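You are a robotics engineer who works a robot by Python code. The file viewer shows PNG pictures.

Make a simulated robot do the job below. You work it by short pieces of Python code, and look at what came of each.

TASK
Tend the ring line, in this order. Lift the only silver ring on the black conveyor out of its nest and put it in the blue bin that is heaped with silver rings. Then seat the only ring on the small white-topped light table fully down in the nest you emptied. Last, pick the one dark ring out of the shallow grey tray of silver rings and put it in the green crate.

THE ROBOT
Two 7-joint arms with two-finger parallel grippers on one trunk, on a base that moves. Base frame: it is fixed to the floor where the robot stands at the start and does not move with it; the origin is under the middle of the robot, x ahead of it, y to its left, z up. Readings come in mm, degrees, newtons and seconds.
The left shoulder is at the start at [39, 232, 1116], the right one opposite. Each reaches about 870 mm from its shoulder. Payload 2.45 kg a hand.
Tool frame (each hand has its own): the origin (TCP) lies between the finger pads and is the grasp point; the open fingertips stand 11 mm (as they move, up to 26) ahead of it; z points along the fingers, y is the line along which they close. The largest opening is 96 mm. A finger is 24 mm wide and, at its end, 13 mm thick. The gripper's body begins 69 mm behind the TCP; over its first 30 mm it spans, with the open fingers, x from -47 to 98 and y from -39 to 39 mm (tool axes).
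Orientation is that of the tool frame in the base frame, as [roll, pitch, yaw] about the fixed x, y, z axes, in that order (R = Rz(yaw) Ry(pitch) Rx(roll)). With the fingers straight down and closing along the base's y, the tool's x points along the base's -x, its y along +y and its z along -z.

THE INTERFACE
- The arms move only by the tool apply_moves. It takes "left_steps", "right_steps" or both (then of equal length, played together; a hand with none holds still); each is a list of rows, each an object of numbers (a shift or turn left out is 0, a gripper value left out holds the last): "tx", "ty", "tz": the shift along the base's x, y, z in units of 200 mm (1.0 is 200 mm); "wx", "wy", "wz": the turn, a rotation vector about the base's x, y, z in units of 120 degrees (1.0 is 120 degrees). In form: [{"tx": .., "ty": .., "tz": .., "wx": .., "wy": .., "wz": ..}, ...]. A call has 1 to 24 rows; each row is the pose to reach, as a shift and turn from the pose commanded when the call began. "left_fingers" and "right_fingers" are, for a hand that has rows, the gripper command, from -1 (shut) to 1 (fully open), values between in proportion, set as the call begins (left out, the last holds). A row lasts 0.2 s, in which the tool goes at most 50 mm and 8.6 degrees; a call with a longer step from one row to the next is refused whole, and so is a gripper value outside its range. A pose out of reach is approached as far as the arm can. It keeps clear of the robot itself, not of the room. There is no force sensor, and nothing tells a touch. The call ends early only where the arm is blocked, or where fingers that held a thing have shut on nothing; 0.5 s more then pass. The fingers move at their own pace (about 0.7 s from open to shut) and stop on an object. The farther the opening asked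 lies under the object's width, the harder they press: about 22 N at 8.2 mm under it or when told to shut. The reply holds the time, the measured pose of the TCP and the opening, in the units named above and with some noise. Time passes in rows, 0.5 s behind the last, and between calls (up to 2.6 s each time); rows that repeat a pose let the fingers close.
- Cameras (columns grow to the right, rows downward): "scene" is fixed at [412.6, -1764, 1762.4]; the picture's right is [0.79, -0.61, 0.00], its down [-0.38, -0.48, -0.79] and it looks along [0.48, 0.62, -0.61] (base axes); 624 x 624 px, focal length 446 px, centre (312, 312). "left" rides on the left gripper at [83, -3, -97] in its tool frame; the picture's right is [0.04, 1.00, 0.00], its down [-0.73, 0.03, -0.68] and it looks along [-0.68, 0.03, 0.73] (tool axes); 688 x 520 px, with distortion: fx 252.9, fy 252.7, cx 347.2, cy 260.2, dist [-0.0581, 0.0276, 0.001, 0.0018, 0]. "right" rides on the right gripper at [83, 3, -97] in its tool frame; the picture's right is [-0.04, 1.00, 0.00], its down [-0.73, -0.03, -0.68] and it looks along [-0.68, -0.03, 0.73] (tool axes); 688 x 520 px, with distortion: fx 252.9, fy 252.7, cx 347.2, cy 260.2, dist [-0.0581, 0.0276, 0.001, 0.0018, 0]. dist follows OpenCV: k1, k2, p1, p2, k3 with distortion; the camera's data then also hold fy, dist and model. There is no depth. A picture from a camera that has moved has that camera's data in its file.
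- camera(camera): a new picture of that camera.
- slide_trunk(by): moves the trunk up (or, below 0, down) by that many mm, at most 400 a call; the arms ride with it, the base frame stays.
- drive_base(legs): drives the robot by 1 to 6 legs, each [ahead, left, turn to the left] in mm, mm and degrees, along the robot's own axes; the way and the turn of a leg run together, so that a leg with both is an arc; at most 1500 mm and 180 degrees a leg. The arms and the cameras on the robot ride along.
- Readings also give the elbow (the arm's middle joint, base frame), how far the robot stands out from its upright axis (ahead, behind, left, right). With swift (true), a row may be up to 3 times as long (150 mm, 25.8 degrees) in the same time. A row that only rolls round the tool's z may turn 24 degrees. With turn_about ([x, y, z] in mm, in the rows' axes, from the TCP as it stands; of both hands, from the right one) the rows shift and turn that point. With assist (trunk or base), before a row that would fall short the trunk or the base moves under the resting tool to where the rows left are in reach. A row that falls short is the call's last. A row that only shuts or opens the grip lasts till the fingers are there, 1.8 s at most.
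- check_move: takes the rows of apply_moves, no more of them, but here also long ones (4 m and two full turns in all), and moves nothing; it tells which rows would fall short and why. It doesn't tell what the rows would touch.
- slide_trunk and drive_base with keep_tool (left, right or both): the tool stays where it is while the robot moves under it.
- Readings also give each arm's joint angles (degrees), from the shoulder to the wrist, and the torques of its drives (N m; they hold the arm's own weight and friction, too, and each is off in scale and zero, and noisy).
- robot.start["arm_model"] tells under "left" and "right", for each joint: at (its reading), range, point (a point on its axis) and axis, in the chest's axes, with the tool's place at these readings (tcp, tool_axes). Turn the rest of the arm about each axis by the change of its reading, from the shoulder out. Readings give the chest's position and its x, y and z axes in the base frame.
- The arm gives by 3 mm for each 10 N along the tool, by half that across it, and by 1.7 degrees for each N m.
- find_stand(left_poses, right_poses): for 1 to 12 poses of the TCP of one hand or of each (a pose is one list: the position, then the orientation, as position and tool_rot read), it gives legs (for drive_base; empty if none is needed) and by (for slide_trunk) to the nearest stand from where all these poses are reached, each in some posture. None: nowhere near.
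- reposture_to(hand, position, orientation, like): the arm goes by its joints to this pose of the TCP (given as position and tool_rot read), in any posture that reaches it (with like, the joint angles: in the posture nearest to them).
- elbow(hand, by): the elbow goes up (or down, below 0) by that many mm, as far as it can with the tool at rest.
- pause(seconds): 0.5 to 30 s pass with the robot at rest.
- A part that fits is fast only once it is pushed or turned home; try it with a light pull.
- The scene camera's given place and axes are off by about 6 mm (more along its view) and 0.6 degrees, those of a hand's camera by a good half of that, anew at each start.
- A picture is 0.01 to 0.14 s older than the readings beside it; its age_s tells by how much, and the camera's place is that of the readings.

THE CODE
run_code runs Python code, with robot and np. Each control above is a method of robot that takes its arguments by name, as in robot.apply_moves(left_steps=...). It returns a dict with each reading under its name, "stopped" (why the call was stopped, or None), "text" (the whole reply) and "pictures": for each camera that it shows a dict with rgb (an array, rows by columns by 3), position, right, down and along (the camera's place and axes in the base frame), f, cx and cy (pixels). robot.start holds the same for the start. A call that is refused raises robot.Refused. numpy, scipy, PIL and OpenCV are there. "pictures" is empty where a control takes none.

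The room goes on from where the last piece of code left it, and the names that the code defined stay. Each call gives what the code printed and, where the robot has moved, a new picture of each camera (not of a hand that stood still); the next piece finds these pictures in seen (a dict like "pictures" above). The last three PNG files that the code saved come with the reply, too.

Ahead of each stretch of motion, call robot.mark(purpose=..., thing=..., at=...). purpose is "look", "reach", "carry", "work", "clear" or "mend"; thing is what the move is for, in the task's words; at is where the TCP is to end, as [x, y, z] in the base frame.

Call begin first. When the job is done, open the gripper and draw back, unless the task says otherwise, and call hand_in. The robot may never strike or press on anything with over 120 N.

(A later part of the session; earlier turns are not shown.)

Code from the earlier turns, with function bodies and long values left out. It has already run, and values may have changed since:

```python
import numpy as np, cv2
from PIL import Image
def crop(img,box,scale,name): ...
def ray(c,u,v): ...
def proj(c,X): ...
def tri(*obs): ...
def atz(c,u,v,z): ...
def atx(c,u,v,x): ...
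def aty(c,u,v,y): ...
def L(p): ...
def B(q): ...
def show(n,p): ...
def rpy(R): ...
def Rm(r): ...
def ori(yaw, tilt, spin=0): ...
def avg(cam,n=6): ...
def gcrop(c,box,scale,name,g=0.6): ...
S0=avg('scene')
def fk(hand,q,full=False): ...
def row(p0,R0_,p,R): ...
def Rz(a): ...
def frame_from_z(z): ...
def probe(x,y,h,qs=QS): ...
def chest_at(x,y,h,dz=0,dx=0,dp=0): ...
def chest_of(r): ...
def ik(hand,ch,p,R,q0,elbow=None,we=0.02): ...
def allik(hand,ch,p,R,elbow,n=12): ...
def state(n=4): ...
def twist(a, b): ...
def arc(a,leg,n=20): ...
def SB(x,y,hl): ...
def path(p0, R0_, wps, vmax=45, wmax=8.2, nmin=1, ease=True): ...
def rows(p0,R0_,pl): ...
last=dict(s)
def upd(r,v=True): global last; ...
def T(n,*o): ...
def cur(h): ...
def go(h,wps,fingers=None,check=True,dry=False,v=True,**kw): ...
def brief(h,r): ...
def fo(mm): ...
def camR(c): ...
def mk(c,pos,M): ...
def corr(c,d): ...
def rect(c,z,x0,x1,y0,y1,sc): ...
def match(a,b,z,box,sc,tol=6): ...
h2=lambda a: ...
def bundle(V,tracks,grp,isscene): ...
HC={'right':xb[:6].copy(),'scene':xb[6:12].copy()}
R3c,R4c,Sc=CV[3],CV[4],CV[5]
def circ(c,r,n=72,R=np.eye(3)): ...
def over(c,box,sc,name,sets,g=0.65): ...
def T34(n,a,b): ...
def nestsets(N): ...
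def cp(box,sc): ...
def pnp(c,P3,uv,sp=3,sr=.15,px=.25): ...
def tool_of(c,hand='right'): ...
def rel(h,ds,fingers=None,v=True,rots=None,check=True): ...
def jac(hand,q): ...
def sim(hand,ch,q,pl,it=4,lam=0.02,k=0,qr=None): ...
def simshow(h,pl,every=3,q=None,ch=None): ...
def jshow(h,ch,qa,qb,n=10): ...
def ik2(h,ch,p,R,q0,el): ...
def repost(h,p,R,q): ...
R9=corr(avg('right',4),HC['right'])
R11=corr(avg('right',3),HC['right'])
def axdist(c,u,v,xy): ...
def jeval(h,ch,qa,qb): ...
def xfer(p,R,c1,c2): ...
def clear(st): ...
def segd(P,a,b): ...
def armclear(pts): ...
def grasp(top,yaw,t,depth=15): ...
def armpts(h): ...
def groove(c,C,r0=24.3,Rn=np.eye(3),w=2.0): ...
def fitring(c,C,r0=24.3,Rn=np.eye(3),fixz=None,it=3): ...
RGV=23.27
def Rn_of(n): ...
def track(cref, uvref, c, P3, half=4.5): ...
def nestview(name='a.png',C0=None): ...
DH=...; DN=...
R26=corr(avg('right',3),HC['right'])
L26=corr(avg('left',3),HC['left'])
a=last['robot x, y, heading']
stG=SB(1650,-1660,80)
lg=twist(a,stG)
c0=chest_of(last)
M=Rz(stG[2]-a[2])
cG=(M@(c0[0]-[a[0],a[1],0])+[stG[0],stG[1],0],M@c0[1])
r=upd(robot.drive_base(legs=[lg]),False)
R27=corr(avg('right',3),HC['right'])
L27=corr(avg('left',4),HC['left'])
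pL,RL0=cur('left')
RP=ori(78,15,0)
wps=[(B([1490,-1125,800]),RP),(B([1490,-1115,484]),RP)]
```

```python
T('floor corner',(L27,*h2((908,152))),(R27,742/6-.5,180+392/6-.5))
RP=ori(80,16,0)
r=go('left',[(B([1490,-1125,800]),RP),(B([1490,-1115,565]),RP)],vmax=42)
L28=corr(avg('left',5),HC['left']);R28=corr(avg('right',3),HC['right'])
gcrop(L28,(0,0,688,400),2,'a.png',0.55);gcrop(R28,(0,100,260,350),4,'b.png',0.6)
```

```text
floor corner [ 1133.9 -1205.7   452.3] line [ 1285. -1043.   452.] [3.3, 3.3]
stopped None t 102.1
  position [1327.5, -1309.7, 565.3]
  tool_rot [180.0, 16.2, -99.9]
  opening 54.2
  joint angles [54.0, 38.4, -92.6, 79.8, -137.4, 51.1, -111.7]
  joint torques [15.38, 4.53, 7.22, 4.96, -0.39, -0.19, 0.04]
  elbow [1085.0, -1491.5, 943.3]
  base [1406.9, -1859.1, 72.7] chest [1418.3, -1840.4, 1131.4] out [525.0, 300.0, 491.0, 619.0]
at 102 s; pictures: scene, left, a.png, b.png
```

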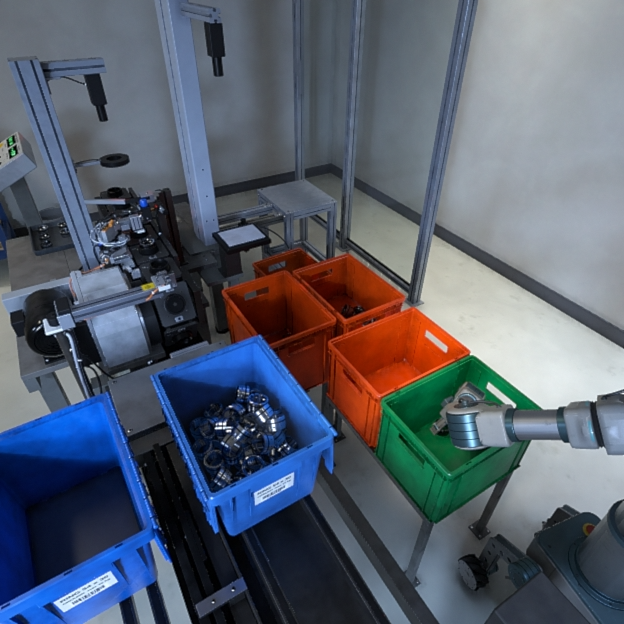

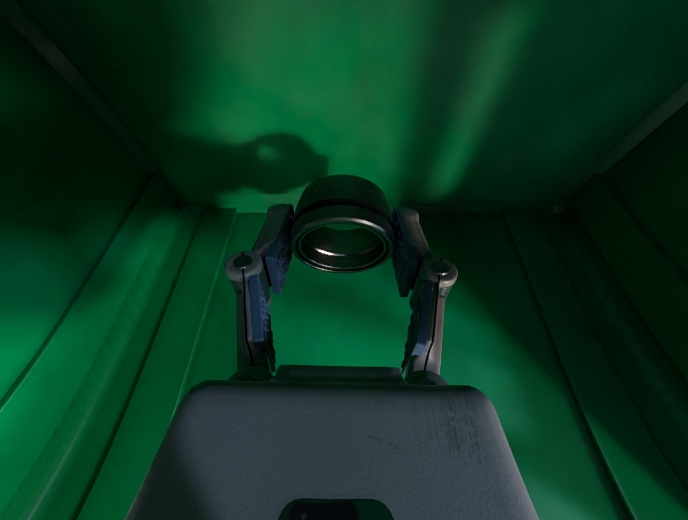

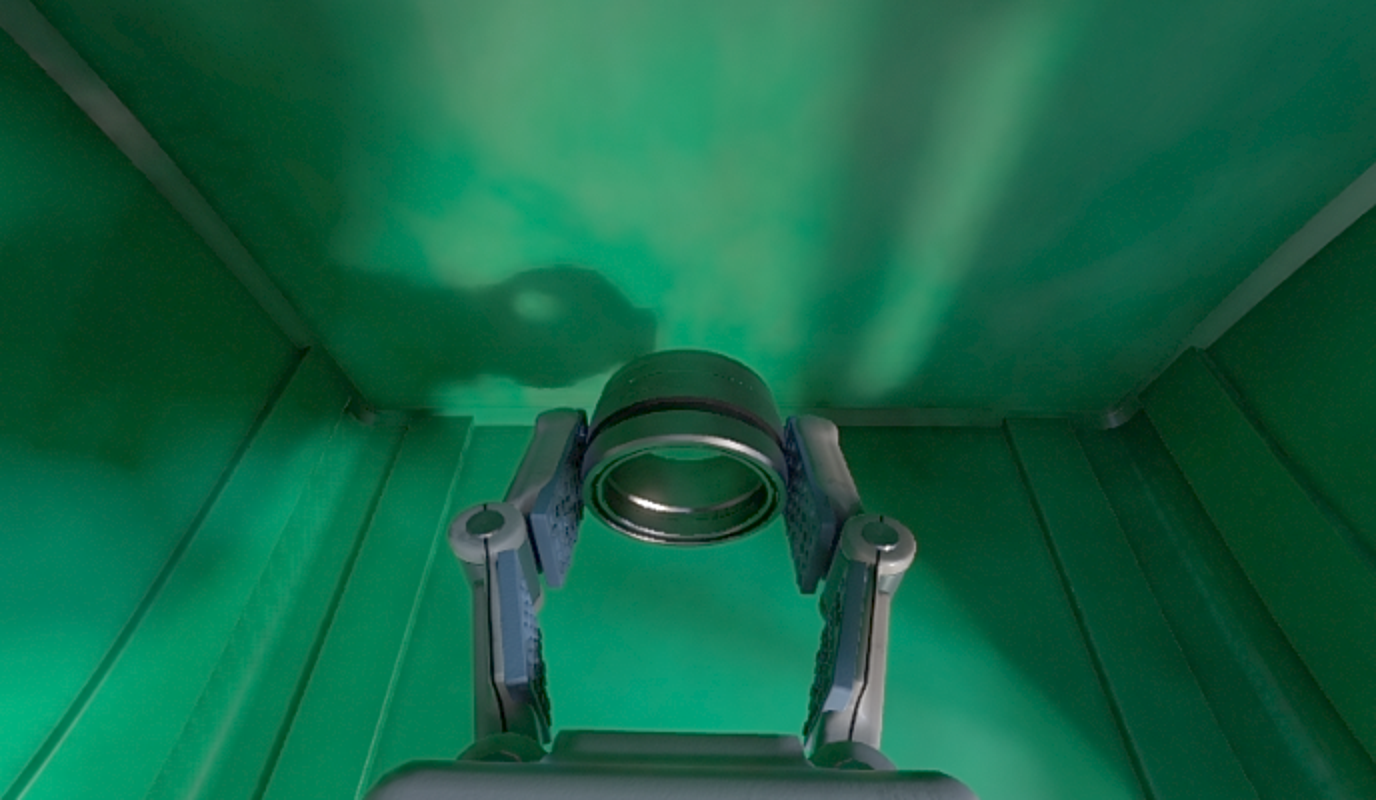

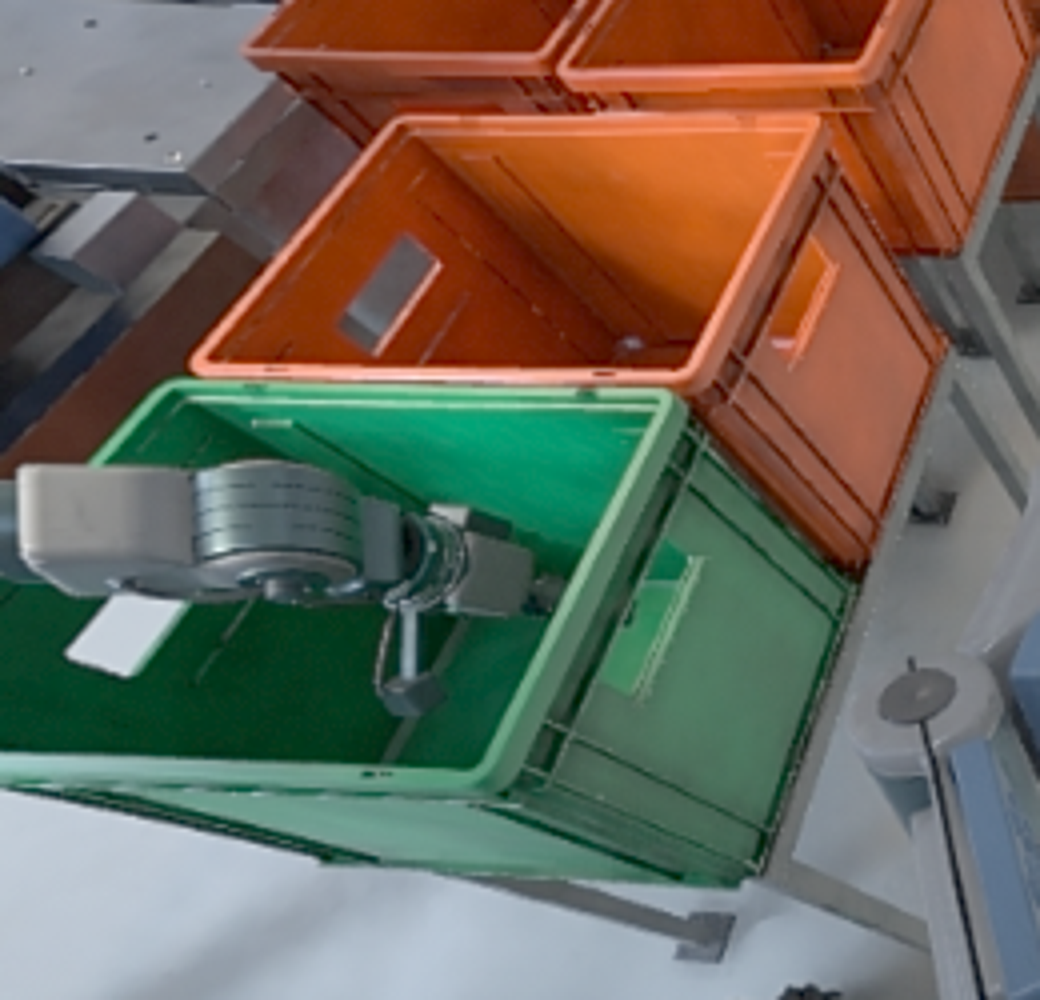

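```python
T('c +x',(L27,*h2((577,216))),(L28,*h2((366,415))))
T('c -x',(L27,*h2((908,152))),(L28,*h2((1116,417))))
T('rib',(L27,*h2((622,212))),(L28,*h2((473,417))))
T('rib2',(L27,*h2((859,163))),(L28,*h2((1005,420))))
from scipy.ndimage import gaussian_filter
for z in range(435,475,4):
    A_=[rect(c,z,1320,1440,-1160,-1070,1)[0].astype(float).mean(2) for c in (L27,L28)]
    A_=[gaussian_filter(a_,2)-gaussian_filter(a_,15) for a_ in A_];print(z,np.corrcoef(A_[0].ravel(),A_[1].ravel())[0,1].round(3))
pt,Rt=tool_of(L28,'left');C,_=fitring(L28,pt+Rt@DH,RGV,Rn_of(Rt@DN));print(pt,C,Rt@DN,L(C))
```

```text
c +x [ 1490.4 -1263.    474.2] line [ 1646. -1052.   474.] [0.7, 0.7]
c -x [ 1137.6 -1214.5   468.8] line [ 1290. -1051.   469.] [1.0, 1.0]
rib [ 1441.9 -1250.7   470.8] line [ 1596. -1046.   471.] [0.2, 0.2]
rib2 [ 1187.6 -1218.1   468.3] line [ 1340. -1048.   468.] [2.5, 2.5]
435 0.37
439 0.497
443 0.621
447 0.735
451 0.834
455 0.908
459 0.952
463 0.958
467 0.922
471 0.844
fit [ 1329.01 -1305.05   562.23] 23.27 68 0.2
[ 1328.36872403 -1308.6998935    565.87810333] [ 1329.01109429 -1305.05013961   562.23167958] [0.00151834 0.02854825 0.99959126] [ 1492. -1115.   562.]
at 102 s; pictures: none, as the robot has not moved
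```

```python
ks=(.3,.62,.87,1);w=np.array([1.6,-0.1,0])
robot.mark(purpose='carry',thing='dark ring',at=[float(x) for x in pt-[0,0,69.5]])
r=rel('left',[[0,0,-69.5*k] for k in ks],rots=[w*k for k in ks])
L29=corr(avg('left',4),HC['left']);gcrop(L29,(100,50,600,390),2.7,'a.png',0.55)
```

```text
stopped None t 103.4
  position [1326.2, -1306.3, 497.0]
  tool_rot [179.8, 17.7, -100.0]
  opening 54.2
  joint angles [49.0, 30.7, -93.5, 63.7, -140.2, 41.5, -112.7]
  joint torques [14.47, 3.11, 6.02, 3.93, -0.2, -0.32, 0.06]
  elbow [1121.4, -1502.2, 906.2]
  base [1406.9, -1859.0, 72.7] chest [1418.4, -1840.8, 1131.5] out [526.0, 300.0, 450.0, 619.0]
at 103 s; pictures: scene, left, a.png
```

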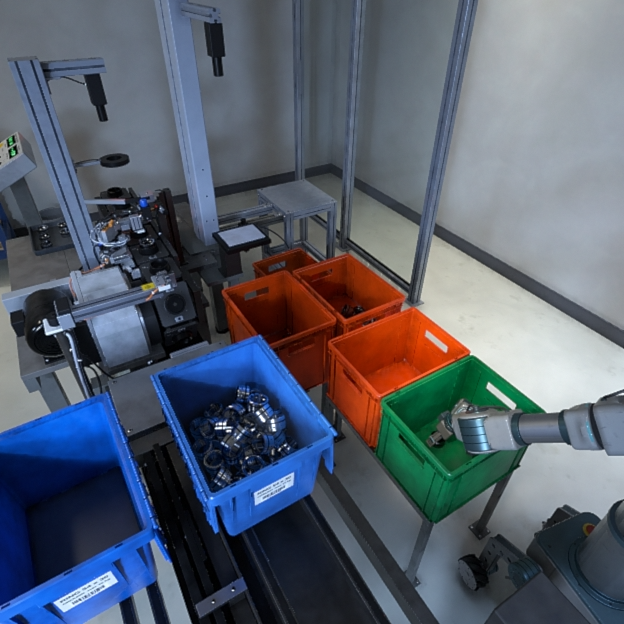

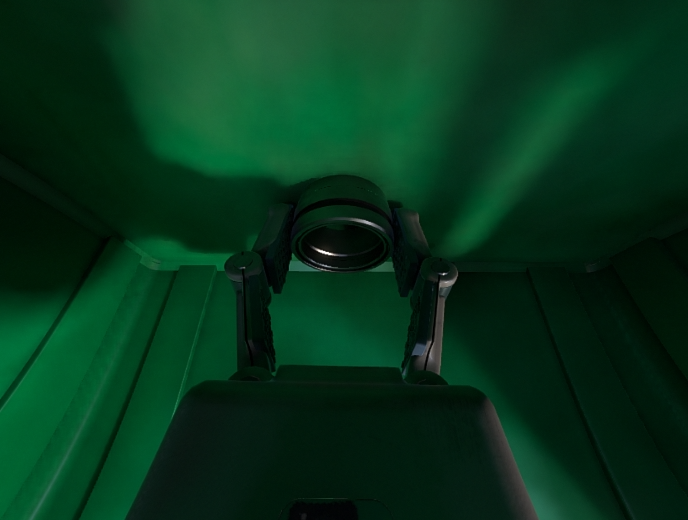

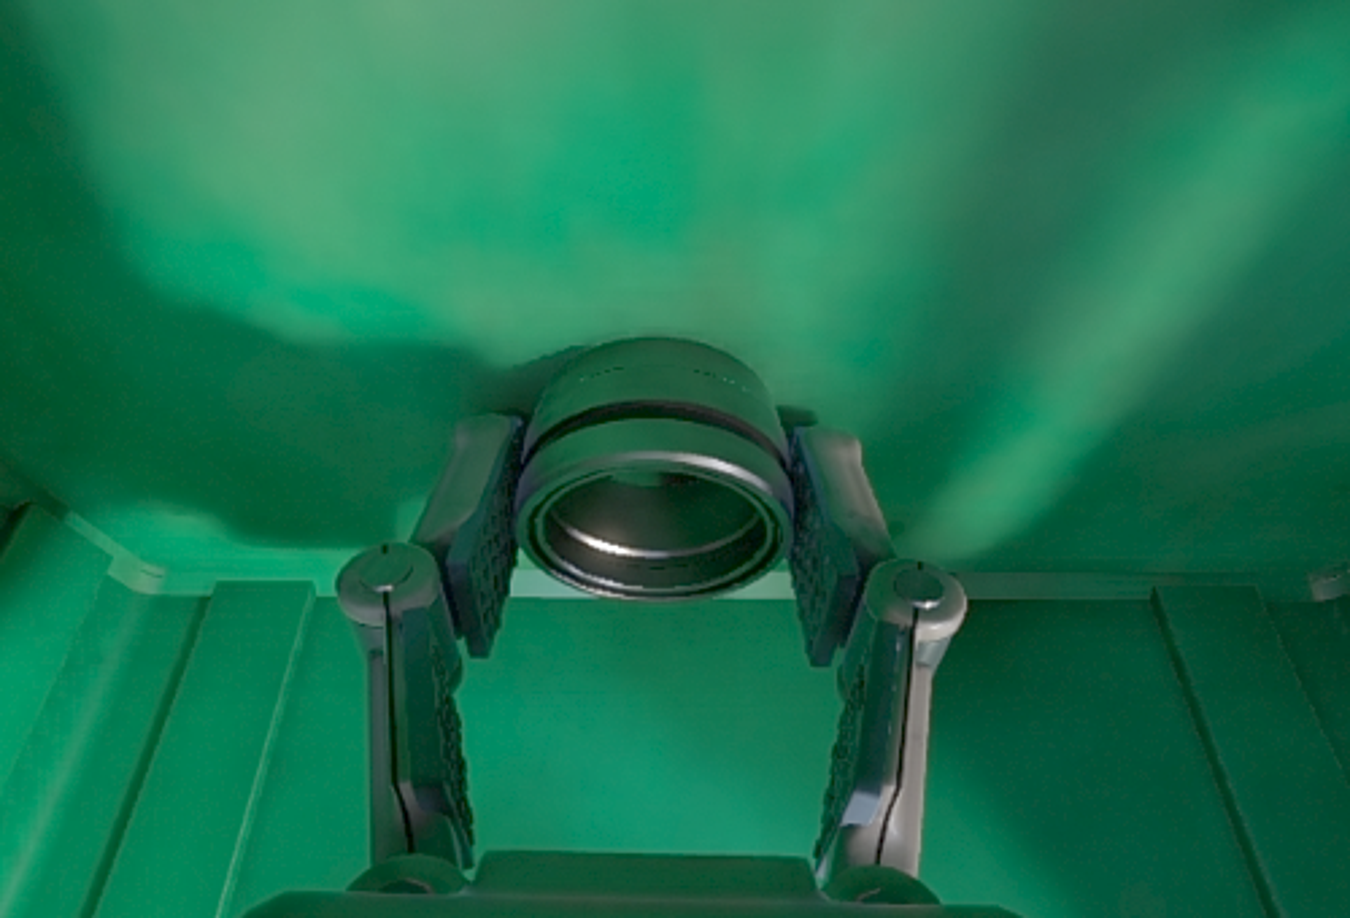

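```python
pe=B([1490,-1150,900])
robot.mark(purpose='clear',thing='dark ring in the green crate',at=[float(x) for x in pe])
rel('left',[[0,0,0]],fingers=1,v=False)
pL,RL0=cur('left')
r=go('left',[(pL+[0,0,220],RL0),(pe,ori(78,10,0))])
L30=corr(avg('left',4),HC['left']);S30=avg('scene',6)
gcrop(L30,(100,0,600,300),2.7,'a.png',0.6)
a_=S0['rgb'].astype(float);b_=S30['rgb'].astype(float);b_*=np.median(a_/(b_+1))
Image.fromarray(np.clip(np.abs(a_-b_)*4,0,255).astype(np.uint8)).resize((1248,1248)).save('b.png')
gcrop(S30,(20,180,280,300),5,'c.png',0.7)
```

```text
stopped None t 107.2
  position [1322.4, -1340.0, 900.7]
  tool_rot [-179.7, 9.9, -102.3]
  opening 95.9
  joint angles [82.6, 55.6, -79.7, 117.1, -104.7, 89.1, -114.5]
  joint torques [15.35, 1.37, 9.12, 2.02, -0.03, -0.02, -0.06]
  elbow [1009.5, -1470.8, 1090.9]
  base [1406.9, -1859.1, 72.7] chest [1417.0, -1840.6, 1129.8] out [504.0, 300.0, 568.0, 619.0]
at 107 s; pictures: scene, left, a.png, b.png, c.png
```

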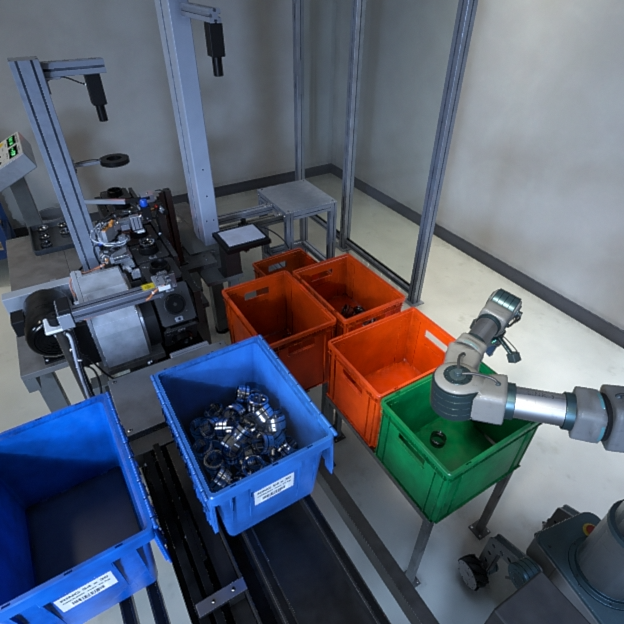

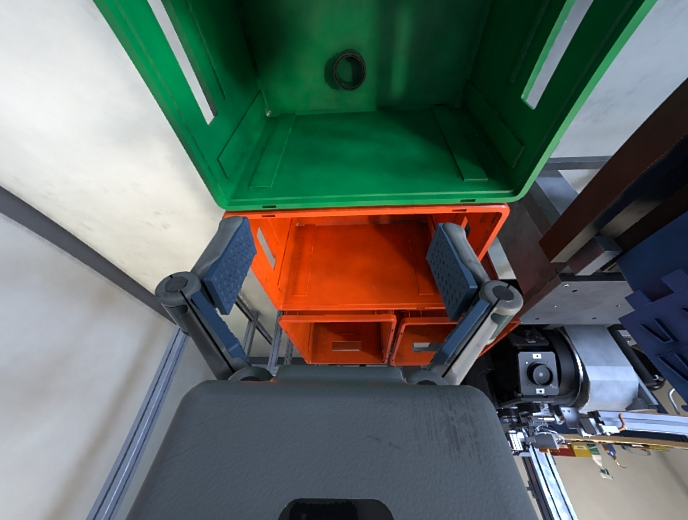

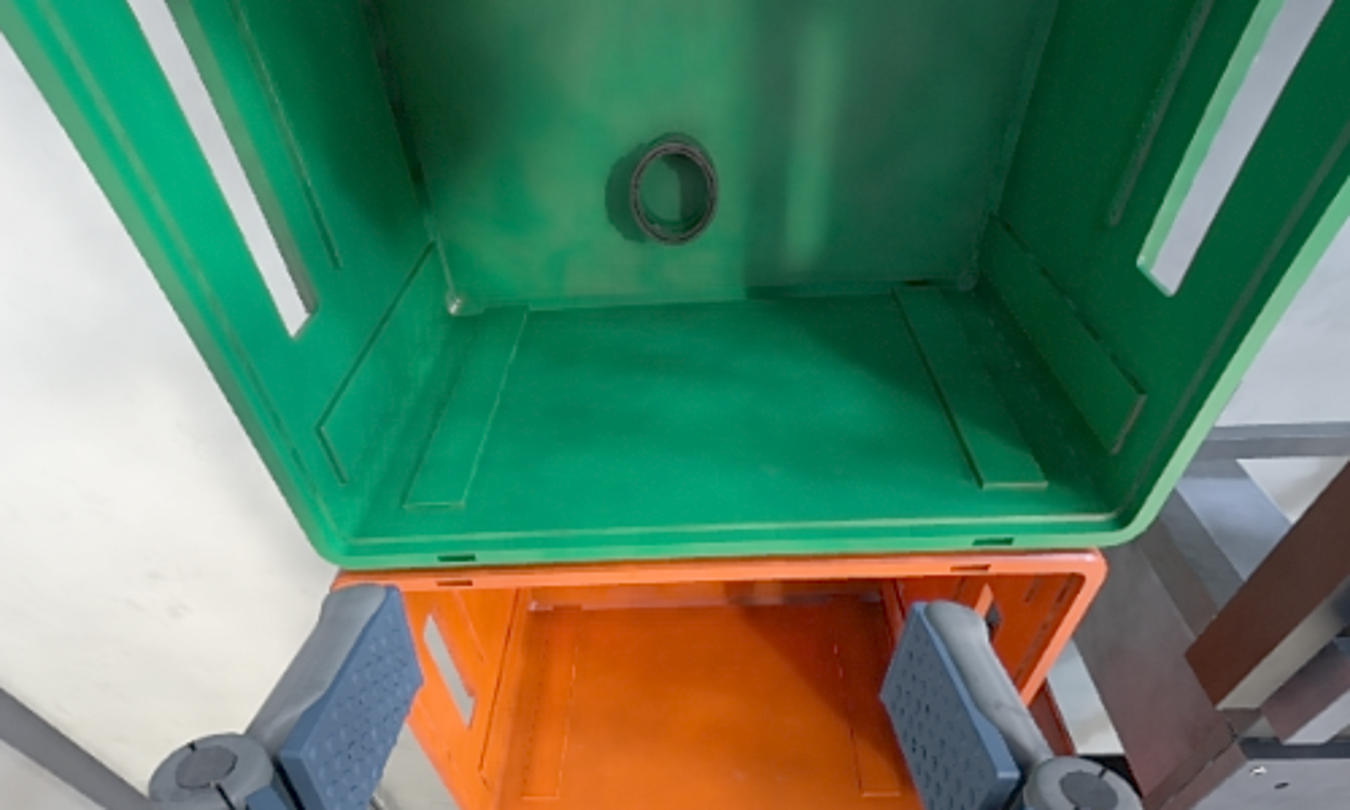

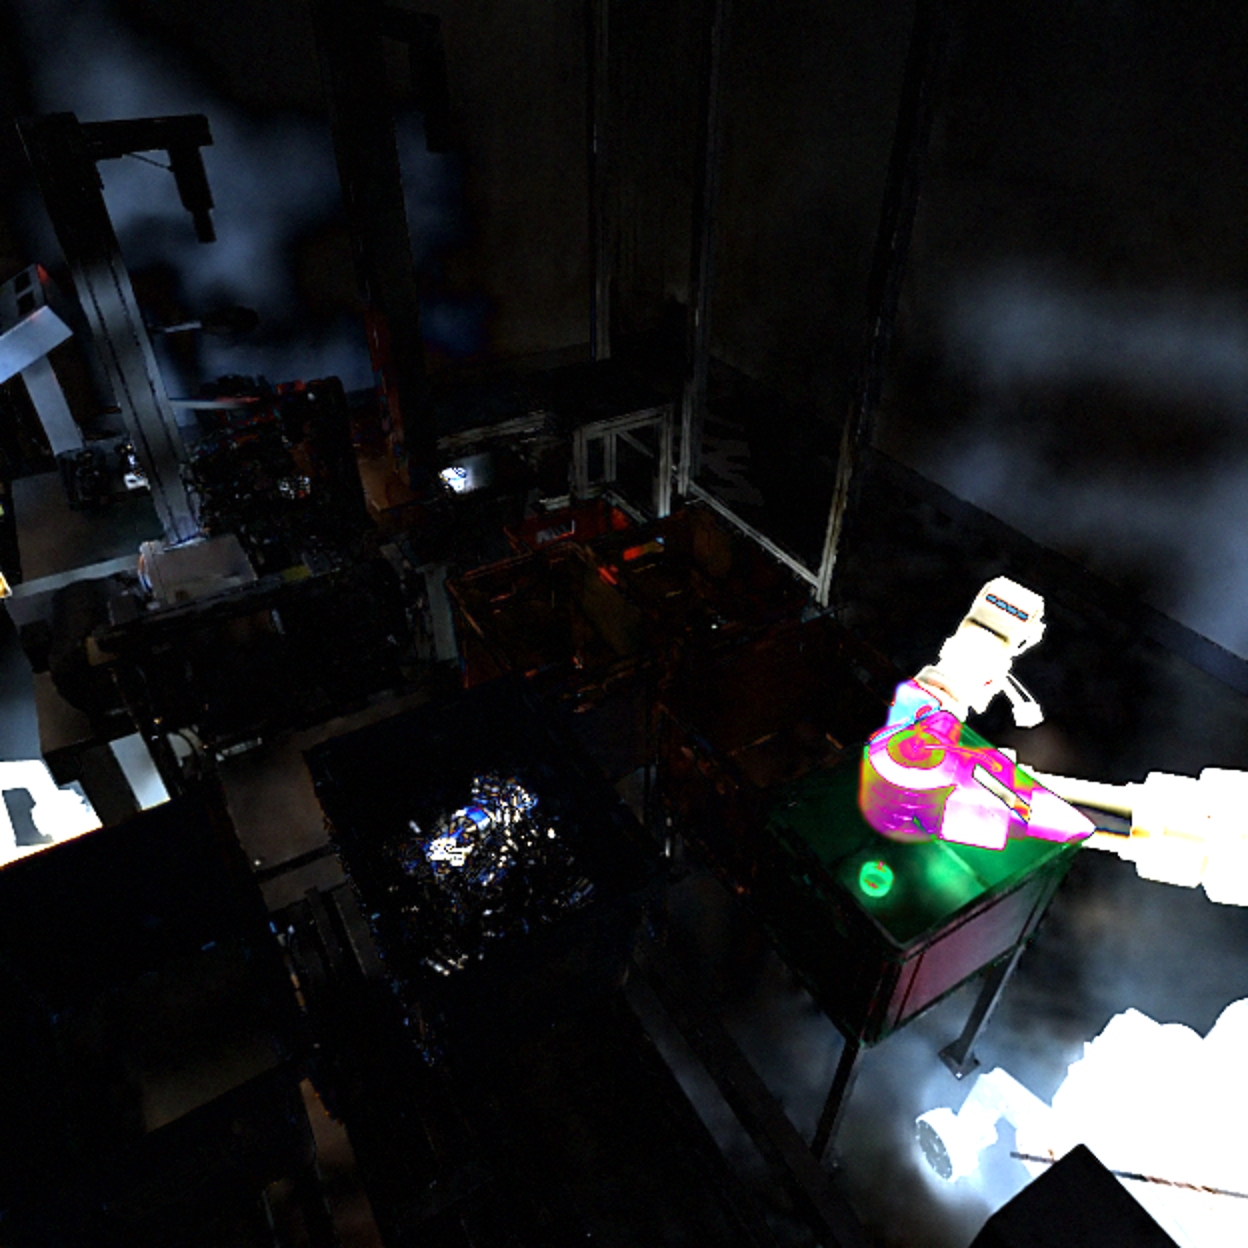

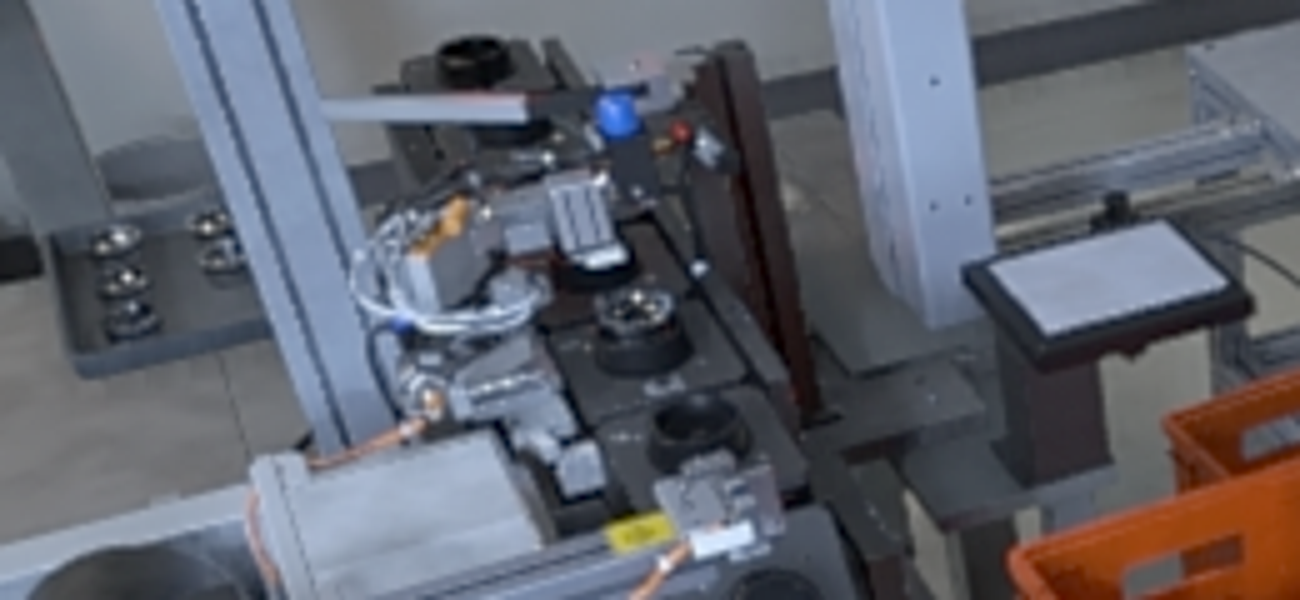

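Request:
hand_in()

```text
Handed in.
```

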